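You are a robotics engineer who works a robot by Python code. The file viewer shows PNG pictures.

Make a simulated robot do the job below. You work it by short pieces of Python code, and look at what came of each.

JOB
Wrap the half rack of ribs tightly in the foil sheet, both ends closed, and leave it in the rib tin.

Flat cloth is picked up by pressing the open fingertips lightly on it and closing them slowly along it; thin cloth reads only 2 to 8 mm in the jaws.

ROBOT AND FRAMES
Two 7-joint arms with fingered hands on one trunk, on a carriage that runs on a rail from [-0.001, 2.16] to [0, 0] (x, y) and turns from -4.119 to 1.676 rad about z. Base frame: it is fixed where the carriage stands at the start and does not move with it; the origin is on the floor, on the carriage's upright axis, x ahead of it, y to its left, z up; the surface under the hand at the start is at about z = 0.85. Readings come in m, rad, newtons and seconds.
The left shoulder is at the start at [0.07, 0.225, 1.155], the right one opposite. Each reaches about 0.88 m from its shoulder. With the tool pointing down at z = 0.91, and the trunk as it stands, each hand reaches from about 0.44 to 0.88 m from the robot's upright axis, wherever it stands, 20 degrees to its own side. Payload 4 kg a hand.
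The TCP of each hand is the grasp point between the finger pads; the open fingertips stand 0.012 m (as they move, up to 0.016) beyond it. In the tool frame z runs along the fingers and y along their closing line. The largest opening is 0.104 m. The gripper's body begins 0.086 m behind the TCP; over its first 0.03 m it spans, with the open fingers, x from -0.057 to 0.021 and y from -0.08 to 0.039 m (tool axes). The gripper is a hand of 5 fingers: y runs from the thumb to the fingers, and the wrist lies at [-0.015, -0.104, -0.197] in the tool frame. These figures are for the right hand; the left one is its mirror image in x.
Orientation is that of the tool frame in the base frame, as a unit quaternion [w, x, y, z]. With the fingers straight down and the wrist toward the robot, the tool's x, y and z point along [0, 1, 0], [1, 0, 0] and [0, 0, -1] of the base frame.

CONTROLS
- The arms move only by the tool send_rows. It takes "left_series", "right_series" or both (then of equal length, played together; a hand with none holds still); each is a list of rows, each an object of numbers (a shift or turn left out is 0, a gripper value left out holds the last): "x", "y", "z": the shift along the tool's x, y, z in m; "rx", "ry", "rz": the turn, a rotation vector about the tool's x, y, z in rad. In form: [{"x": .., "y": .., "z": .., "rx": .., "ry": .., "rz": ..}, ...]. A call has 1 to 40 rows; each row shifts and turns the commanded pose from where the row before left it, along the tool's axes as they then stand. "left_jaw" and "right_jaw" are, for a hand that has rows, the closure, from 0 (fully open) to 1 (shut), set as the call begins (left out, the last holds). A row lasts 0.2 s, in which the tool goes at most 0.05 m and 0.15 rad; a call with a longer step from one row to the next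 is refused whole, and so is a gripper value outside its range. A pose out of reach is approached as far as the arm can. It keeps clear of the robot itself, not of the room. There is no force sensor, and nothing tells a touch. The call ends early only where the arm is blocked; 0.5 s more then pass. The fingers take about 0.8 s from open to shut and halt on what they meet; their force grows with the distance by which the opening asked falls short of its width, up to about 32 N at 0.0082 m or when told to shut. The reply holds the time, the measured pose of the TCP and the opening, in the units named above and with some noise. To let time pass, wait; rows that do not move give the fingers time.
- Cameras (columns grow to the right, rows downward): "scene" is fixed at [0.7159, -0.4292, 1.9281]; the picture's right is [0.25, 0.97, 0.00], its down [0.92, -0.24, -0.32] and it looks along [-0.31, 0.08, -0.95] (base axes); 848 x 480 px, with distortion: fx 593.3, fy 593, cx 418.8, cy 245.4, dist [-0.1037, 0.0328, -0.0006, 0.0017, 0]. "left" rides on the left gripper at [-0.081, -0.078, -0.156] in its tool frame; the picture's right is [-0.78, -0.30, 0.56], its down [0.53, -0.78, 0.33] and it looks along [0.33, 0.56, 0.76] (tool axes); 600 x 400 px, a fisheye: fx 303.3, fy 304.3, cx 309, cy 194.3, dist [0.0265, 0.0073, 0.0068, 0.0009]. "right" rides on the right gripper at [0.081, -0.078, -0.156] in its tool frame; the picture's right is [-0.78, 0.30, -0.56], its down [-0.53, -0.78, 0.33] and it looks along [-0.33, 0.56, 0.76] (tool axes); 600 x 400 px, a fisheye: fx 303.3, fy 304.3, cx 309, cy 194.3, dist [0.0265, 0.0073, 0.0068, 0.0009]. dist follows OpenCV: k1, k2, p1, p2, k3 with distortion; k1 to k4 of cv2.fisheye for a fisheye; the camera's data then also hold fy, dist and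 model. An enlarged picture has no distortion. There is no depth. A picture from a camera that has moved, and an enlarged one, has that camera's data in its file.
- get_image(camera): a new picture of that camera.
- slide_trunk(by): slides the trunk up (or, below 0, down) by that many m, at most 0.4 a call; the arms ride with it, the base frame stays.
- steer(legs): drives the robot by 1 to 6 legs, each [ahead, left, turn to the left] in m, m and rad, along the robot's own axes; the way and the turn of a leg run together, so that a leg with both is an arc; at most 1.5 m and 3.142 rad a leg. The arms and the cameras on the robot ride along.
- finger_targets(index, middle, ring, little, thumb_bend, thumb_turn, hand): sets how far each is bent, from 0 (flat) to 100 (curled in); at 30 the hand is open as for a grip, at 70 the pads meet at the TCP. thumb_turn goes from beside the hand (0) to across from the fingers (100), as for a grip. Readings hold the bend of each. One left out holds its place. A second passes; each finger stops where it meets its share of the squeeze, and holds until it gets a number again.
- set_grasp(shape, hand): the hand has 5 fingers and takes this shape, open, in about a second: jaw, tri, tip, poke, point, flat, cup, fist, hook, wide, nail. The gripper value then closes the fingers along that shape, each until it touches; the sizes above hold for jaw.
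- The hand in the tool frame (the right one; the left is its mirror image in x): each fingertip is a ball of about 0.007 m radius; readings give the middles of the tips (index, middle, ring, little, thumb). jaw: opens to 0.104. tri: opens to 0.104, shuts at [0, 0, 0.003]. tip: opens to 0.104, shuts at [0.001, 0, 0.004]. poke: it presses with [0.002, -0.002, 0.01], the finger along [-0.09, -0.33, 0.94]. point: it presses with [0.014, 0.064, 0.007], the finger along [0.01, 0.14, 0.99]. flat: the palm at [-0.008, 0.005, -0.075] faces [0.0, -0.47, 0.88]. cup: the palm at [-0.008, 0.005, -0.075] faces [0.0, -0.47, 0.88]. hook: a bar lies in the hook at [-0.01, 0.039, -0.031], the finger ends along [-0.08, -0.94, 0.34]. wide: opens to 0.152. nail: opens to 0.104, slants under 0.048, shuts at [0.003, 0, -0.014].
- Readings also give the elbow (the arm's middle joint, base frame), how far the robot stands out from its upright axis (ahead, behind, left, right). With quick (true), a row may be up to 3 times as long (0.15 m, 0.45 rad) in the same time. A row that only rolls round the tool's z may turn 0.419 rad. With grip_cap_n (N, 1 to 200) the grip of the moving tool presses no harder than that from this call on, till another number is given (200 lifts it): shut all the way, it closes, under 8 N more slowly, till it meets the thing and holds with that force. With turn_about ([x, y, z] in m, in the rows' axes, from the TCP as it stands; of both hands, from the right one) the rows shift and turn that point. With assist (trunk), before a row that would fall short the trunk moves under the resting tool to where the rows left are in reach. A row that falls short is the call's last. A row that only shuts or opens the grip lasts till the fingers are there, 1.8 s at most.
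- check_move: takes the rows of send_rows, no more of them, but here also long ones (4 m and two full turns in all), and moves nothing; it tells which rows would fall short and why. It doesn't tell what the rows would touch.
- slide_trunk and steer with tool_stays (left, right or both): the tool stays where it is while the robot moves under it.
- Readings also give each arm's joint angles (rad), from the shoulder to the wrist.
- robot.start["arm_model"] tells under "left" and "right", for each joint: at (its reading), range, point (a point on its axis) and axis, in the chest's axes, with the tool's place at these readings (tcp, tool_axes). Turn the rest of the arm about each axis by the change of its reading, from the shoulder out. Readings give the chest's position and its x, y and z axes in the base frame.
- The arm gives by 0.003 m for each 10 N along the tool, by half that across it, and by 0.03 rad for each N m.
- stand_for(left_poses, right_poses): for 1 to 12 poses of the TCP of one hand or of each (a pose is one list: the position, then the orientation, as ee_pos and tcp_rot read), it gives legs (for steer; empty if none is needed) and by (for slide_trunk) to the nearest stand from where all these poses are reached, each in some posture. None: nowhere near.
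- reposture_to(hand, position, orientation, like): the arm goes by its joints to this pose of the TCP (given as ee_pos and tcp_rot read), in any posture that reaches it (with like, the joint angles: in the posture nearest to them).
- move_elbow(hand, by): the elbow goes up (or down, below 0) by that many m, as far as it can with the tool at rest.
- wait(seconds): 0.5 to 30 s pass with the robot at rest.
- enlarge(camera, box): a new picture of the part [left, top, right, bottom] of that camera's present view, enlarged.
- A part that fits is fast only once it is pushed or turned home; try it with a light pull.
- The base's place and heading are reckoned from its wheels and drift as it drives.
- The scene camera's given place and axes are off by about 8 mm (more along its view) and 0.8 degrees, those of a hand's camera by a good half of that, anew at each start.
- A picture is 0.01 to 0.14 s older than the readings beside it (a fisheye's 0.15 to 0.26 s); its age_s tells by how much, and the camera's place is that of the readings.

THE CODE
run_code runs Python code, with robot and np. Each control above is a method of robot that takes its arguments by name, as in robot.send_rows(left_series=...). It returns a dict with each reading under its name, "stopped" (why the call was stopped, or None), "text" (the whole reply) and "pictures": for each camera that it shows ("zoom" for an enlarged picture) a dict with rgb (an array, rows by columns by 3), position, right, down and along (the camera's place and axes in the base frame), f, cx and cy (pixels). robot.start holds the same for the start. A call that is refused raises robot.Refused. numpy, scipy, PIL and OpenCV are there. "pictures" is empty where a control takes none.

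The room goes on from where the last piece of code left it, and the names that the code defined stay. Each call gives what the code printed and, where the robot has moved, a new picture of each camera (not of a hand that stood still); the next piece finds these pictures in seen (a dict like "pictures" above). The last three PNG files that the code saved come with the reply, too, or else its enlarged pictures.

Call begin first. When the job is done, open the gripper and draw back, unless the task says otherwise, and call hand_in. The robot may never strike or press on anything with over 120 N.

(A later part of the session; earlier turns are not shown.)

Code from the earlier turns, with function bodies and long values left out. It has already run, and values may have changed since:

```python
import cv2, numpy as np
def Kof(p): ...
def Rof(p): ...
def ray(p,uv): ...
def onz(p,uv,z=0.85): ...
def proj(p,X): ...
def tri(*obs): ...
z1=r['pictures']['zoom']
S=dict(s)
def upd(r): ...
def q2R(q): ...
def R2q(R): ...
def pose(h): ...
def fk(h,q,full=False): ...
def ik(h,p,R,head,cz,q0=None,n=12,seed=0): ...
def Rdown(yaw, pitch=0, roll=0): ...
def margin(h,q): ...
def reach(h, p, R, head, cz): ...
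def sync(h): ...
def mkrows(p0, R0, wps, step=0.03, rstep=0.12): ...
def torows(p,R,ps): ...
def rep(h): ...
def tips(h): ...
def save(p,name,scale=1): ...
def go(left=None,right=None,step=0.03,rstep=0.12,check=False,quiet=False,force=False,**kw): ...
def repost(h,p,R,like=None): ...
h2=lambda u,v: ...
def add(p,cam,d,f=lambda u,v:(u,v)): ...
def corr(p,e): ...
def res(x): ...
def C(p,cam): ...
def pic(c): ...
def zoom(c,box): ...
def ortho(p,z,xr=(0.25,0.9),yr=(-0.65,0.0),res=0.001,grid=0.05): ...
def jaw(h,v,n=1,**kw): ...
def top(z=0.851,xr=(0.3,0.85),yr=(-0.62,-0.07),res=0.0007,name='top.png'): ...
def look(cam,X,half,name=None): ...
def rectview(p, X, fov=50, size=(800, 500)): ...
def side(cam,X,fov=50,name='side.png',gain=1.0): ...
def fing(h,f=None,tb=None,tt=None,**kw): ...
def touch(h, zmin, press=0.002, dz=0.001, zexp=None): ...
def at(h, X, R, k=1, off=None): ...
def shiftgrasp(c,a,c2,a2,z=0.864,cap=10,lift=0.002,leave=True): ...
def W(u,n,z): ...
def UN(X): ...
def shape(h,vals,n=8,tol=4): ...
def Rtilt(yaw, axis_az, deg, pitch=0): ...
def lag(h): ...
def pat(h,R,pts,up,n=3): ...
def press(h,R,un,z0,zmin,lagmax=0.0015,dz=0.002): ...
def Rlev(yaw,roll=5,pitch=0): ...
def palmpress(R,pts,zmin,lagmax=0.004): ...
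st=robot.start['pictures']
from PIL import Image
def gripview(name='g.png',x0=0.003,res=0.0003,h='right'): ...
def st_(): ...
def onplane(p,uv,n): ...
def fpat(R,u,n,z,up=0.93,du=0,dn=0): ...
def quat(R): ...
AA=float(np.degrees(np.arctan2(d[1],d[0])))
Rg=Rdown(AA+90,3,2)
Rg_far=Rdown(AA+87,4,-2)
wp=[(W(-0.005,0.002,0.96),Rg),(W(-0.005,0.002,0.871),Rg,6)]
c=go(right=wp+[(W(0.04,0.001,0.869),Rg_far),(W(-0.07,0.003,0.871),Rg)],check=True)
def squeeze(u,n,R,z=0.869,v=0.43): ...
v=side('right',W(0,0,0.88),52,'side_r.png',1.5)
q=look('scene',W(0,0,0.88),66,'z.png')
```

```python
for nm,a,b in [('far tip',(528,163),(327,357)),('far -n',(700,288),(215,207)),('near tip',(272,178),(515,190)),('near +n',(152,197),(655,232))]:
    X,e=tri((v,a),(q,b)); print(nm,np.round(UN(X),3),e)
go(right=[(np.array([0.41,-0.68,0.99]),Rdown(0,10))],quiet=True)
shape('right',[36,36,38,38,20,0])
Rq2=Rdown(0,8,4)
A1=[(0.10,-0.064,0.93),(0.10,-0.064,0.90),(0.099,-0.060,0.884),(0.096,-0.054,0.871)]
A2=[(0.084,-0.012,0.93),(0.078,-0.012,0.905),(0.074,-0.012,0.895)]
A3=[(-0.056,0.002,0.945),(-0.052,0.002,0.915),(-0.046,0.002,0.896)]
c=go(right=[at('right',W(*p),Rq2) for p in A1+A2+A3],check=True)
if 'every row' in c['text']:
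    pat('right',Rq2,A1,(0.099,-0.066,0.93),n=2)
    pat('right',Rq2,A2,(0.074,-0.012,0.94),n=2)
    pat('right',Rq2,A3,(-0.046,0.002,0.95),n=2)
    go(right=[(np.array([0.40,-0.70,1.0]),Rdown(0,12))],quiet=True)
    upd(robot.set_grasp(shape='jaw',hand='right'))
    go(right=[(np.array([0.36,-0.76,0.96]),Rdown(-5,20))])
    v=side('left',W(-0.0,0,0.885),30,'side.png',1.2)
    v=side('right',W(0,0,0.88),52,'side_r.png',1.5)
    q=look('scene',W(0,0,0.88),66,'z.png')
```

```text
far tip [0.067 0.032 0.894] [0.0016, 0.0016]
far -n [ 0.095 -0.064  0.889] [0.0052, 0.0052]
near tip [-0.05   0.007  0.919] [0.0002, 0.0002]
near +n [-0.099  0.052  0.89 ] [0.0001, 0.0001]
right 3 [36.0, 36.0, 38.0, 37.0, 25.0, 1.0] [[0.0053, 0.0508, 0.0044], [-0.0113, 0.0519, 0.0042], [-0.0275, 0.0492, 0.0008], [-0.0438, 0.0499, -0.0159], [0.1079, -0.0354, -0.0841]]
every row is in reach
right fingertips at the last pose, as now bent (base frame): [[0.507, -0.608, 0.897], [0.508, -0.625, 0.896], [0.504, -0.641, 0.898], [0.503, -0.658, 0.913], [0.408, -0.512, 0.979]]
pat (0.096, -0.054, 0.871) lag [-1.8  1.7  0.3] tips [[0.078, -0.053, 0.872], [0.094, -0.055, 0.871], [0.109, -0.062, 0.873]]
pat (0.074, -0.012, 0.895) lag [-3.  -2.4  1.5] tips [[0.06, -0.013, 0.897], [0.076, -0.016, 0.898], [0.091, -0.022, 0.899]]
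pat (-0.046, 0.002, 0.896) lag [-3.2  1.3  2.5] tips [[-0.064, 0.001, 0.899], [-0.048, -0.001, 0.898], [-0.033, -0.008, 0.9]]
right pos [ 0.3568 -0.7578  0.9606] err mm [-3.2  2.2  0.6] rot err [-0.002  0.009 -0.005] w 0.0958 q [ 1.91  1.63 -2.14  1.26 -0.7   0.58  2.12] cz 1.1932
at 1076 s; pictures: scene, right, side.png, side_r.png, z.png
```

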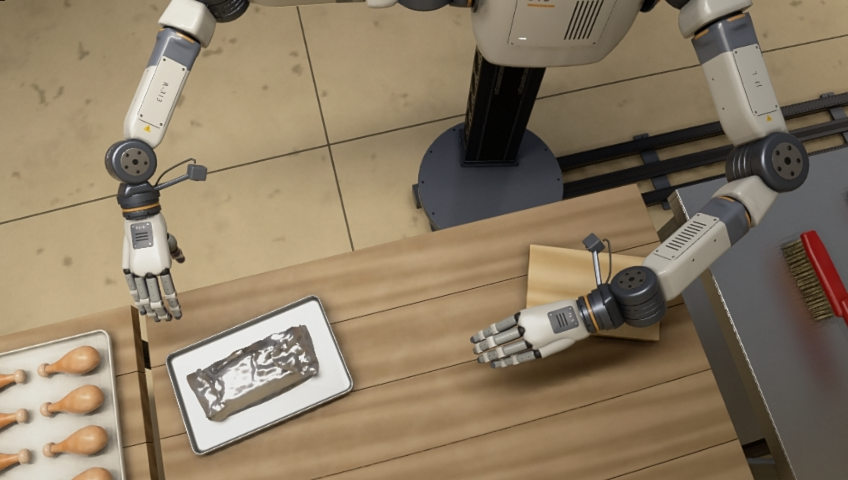

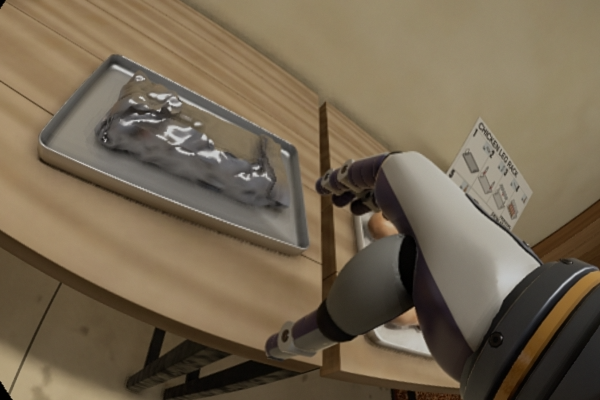

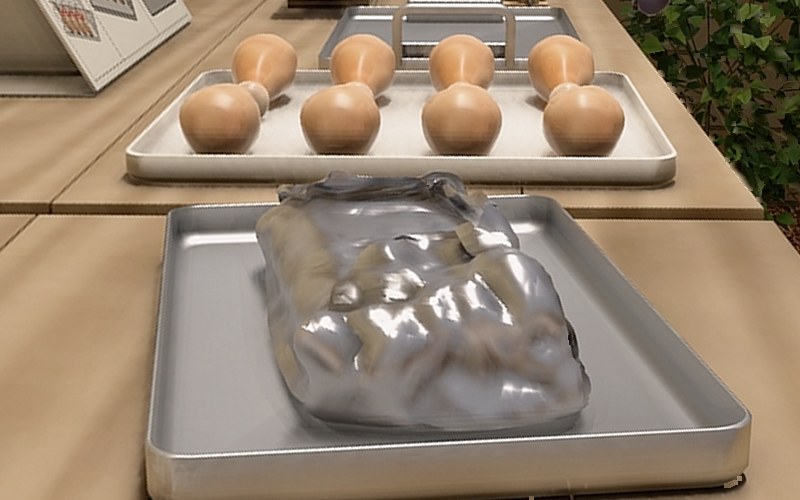

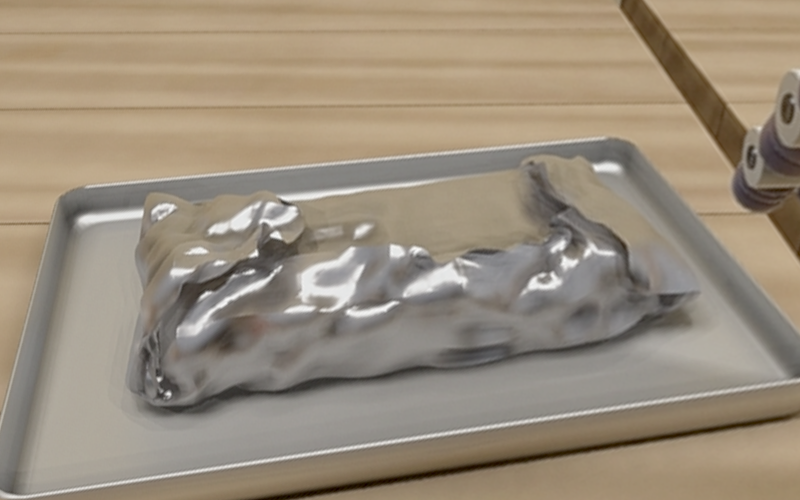

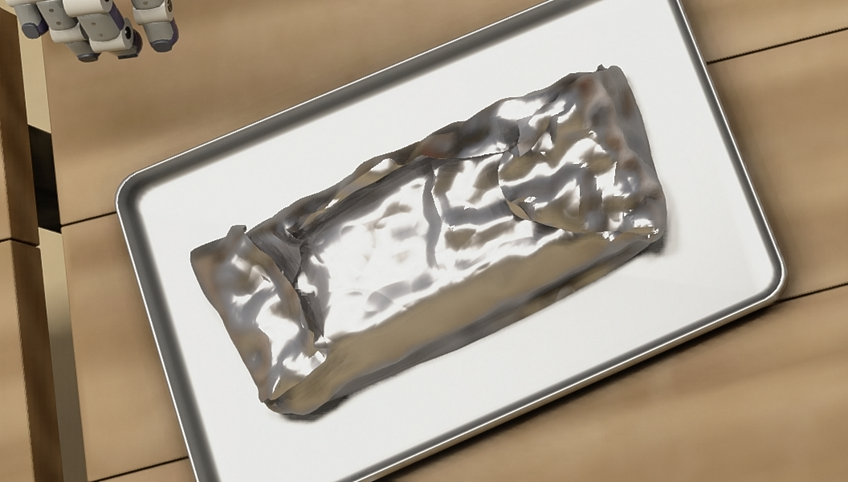

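```python
for P_,R_,nm in [((0.27,-0.90,1.0),Rdown(0,15),'a.png'),((0.50,-0.72,1.0),Rdown(0,5),'b.png')]:
    wp=[(np.array(P_),R_)]
    c=go(right=wp,check=True)
    if 'every row' in c['text']:
        go(right=wp); v=side('right',W(0.02,0,0.88),45 if nm=='a.png' else 62,nm,1.5)
def redpx(im):
    im=im.astype(int); return int(((im[...,0]>70)&(im[...,0]>2.0*im[...,1])&(im[...,0]>2.0*im[...,2])).sum())
q=look('scene',W(0,0,0.88),50)
print('red px scene',redpx(q['rgb']),'bare ribs for comparison',redpx(z1['rgb']))
```

```text
right hand would fall short: row 6 (row 6: joint 4 at its end (1 is at the shoulder); short by 0.028 m and 0.017 rad; no clear posture reaches the last pose from here; it does with the tool turned by [-0.506, 0.0, -0.14] rad about the base axes; with assist the robot looks for a place from which the rows are in reach)
right fingertips at the last pose, as now bent (base frame): [[0.324, -0.894, 1.013], [0.325, -0.911, 1.012], [0.325, -0.927, 1.015], [0.318, -0.943, 1.034], [0.21, -0.899, 0.985]]
every row is in reach
right fingertips at the last pose, as now bent (base frame): [[0.556, -0.714, 1.002], [0.557, -0.731, 1.001], [0.557, -0.747, 1.004], [0.553, -0.763, 1.024], [0.438, -0.72, 0.994]]
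right pos [ 0.4986 -0.7185  0.9993] err mm [-1.4  1.5 -0.7] rot err [-0.001  0.004 -0.001] w 0.0958 q [ 1.84  1.11 -2.12  0.88 -0.82  0.81  2.41] cz 1.1961
red px scene 0 bare ribs for comparison 15322
at 1081 s; pictures: scene, right, b.png
```

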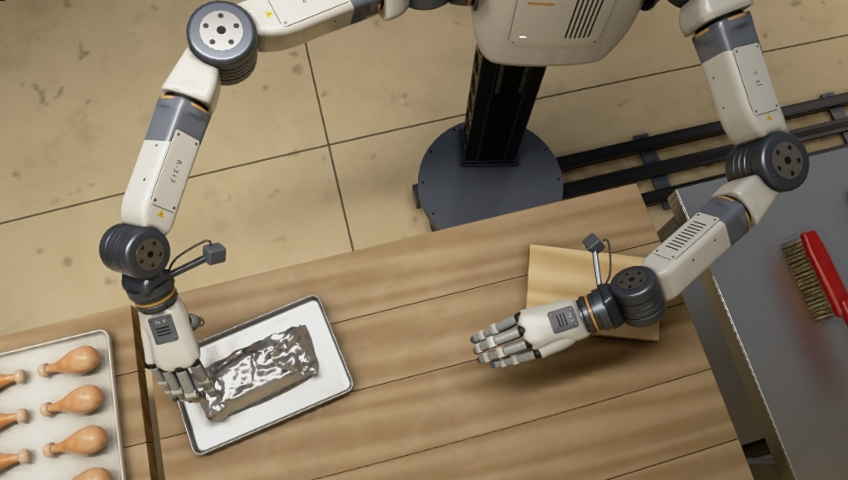

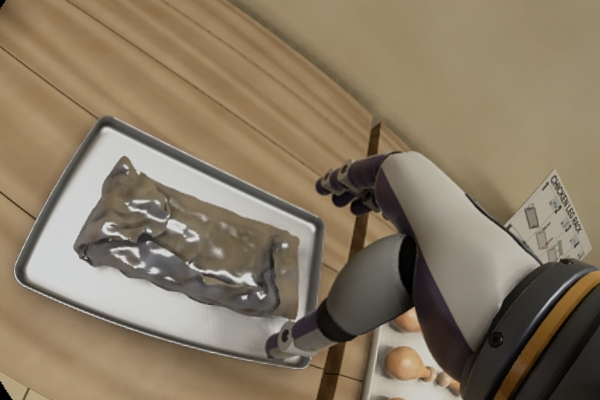

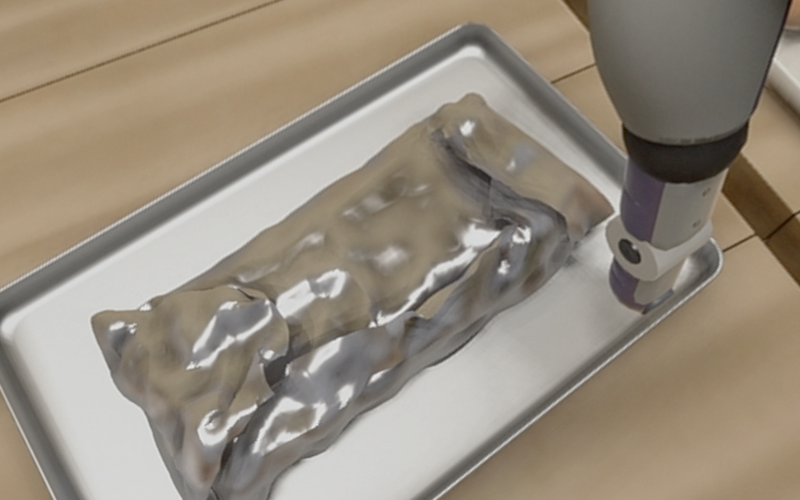

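```python
wp=[(np.array([0.36,-0.76,1.0]),Rdown(-8,15)),(np.array([0.27,-0.86,0.98]),Rdown(-15,18))]
c=go(right=wp,check=True)
if 'every row' in c['text']:
    go(right=wp); v=side('right',W(0.03,0,0.875),38,'a.png',1.5); print('red',redpx(v['rgb']))
wr=[(np.array([0.30,-0.66,1.07]),Rdown(-10,15))]; wl=[(np.array([0.56,0.0,1.07]),Rdown(-60,20))]
c=go(right=wr,left=wl,check=True)
if 'every row' in c['text']: go(right=wr,left=wl)
upd(robot.wait(seconds=10))
print(S['left_grip_width'],S['right_grip_width'])
p=top(z=0.875,xr=(0.36,0.68),yr=(-0.86,-0.46),res=0.0005)
now=pic('scene')['rgb']; Image.fromarray(((now.astype(int)+st['scene']['rgb'])//2).astype(np.uint8)).save('blend.png')
```

```text
every row is in reach
right fingertips at the last pose, as now bent (base frame): [[0.323, -0.868, 0.996], [0.32, -0.885, 0.995], [0.315, -0.9, 0.998], [0.303, -0.913, 1.017], [0.213, -0.845, 0.962]]
right pos [ 0.268  -0.8593  0.98  ] err mm [-2.   0.7  0. ] rot err [-0.001  0.002 -0.001] w 0.0958 q [ 1.98  1.65 -2.13  0.94 -0.7   0.78  2.07] cz 1.1934
red 0
every row is in reach
left fingertips at the last pose, as now bent (base frame): [[0.583, -0.052, 1.088], [0.598, -0.044, 1.087], [0.613, -0.035, 1.091], [0.619, -0.019, 1.105], [0.533, 0.048, 1.048]]
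right fingertips at the last pose, as now bent (base frame): [[0.355, -0.664, 1.083], [0.353, -0.68, 1.082], [0.35, -0.696, 1.085], [0.34, -0.711, 1.104], [0.241, -0.649, 1.054]]
left pos [ 0.5606 -0.0021  1.0714] err mm [ 0.6 -2.1  1.4] rot err [-0.003  0.003 -0.002] w 0.0967 q [ 1.76  1.05 -1.71  2.05  1.4  -0.57  0.31] cz 1.1954
right pos [ 0.2975 -0.6595  1.0718] err mm [-2.5  0.5  1.8] rot err [ 0.001  0.003 -0.004] w 0.0958 q [ 1.88  1.92 -1.66  1.83 -1.48  0.9   2.97] cz 1.1954
0.0967 0.0958
at 1100 s; pictures: scene, right, left, a.png, top.png, blend.png
```

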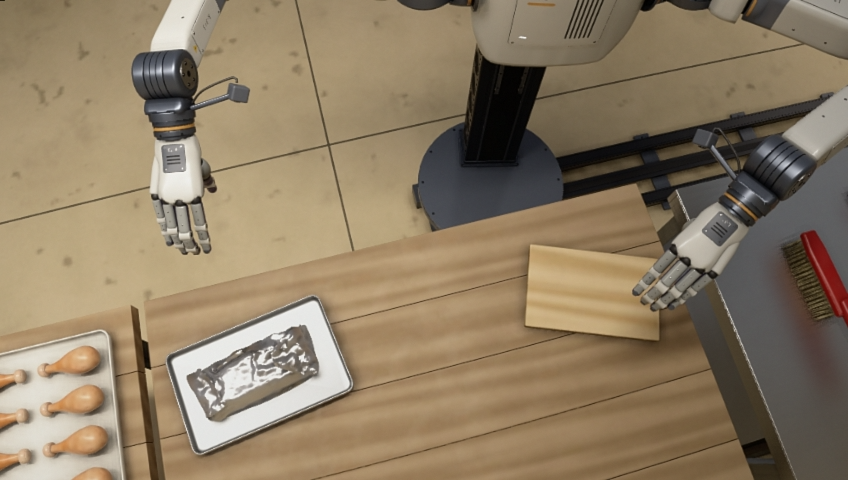

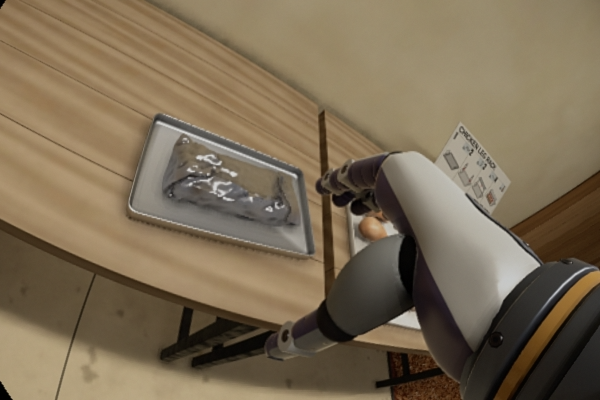

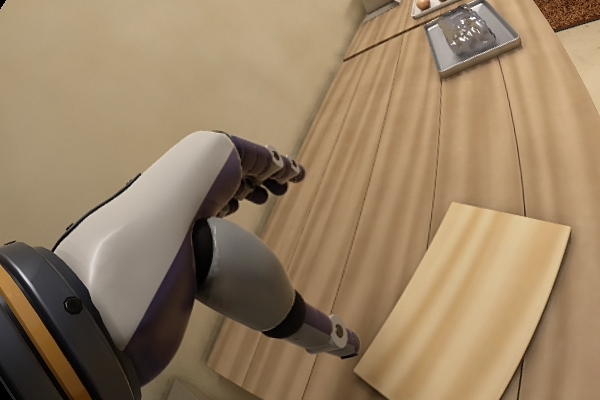

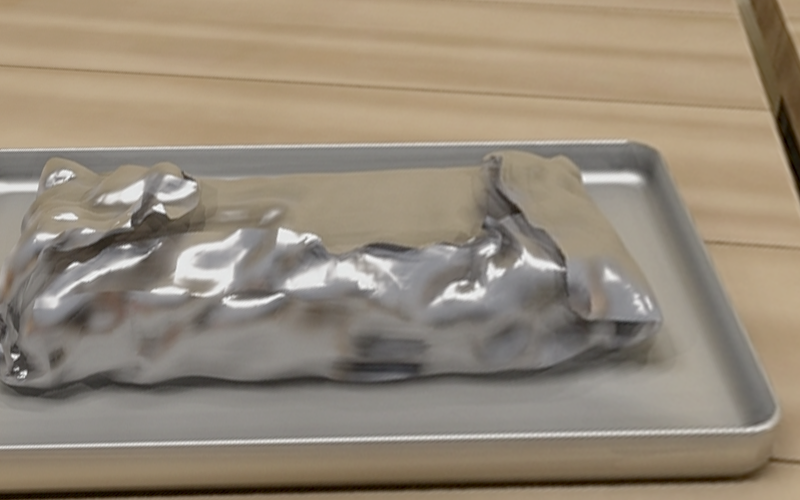

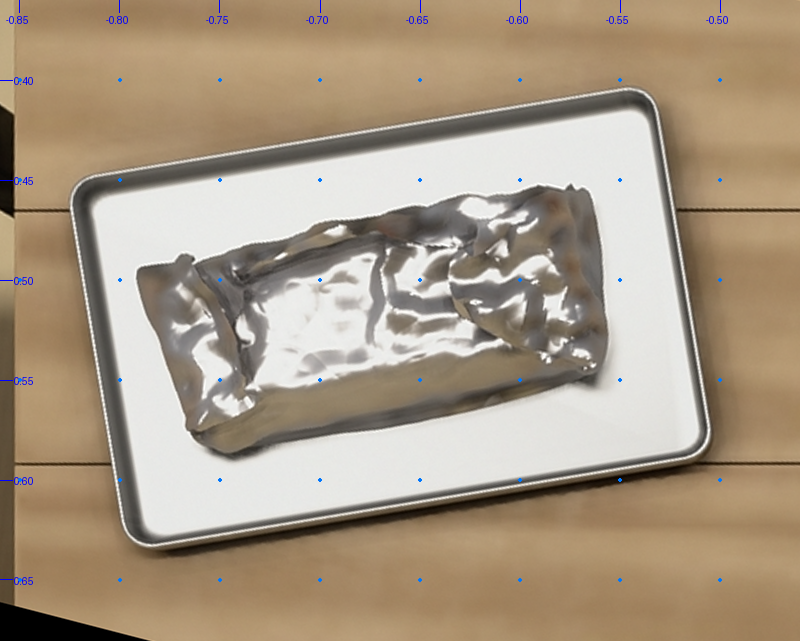

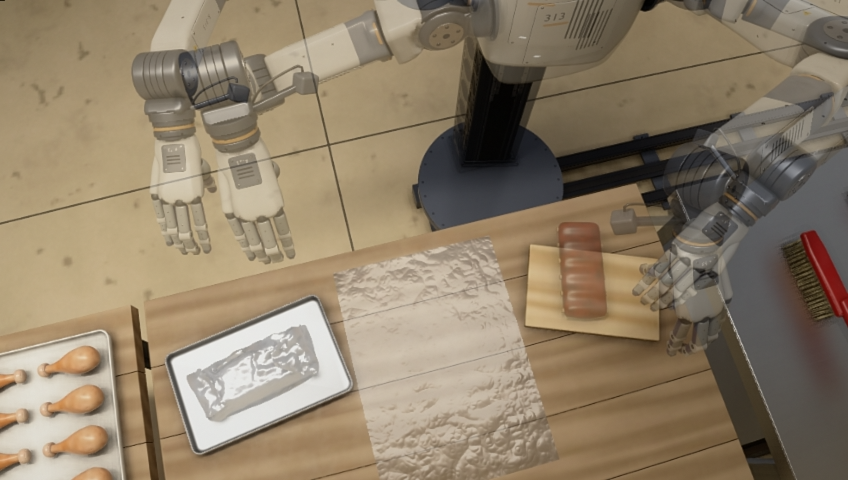

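Request:
hand_in()

```text
Handed in.
```

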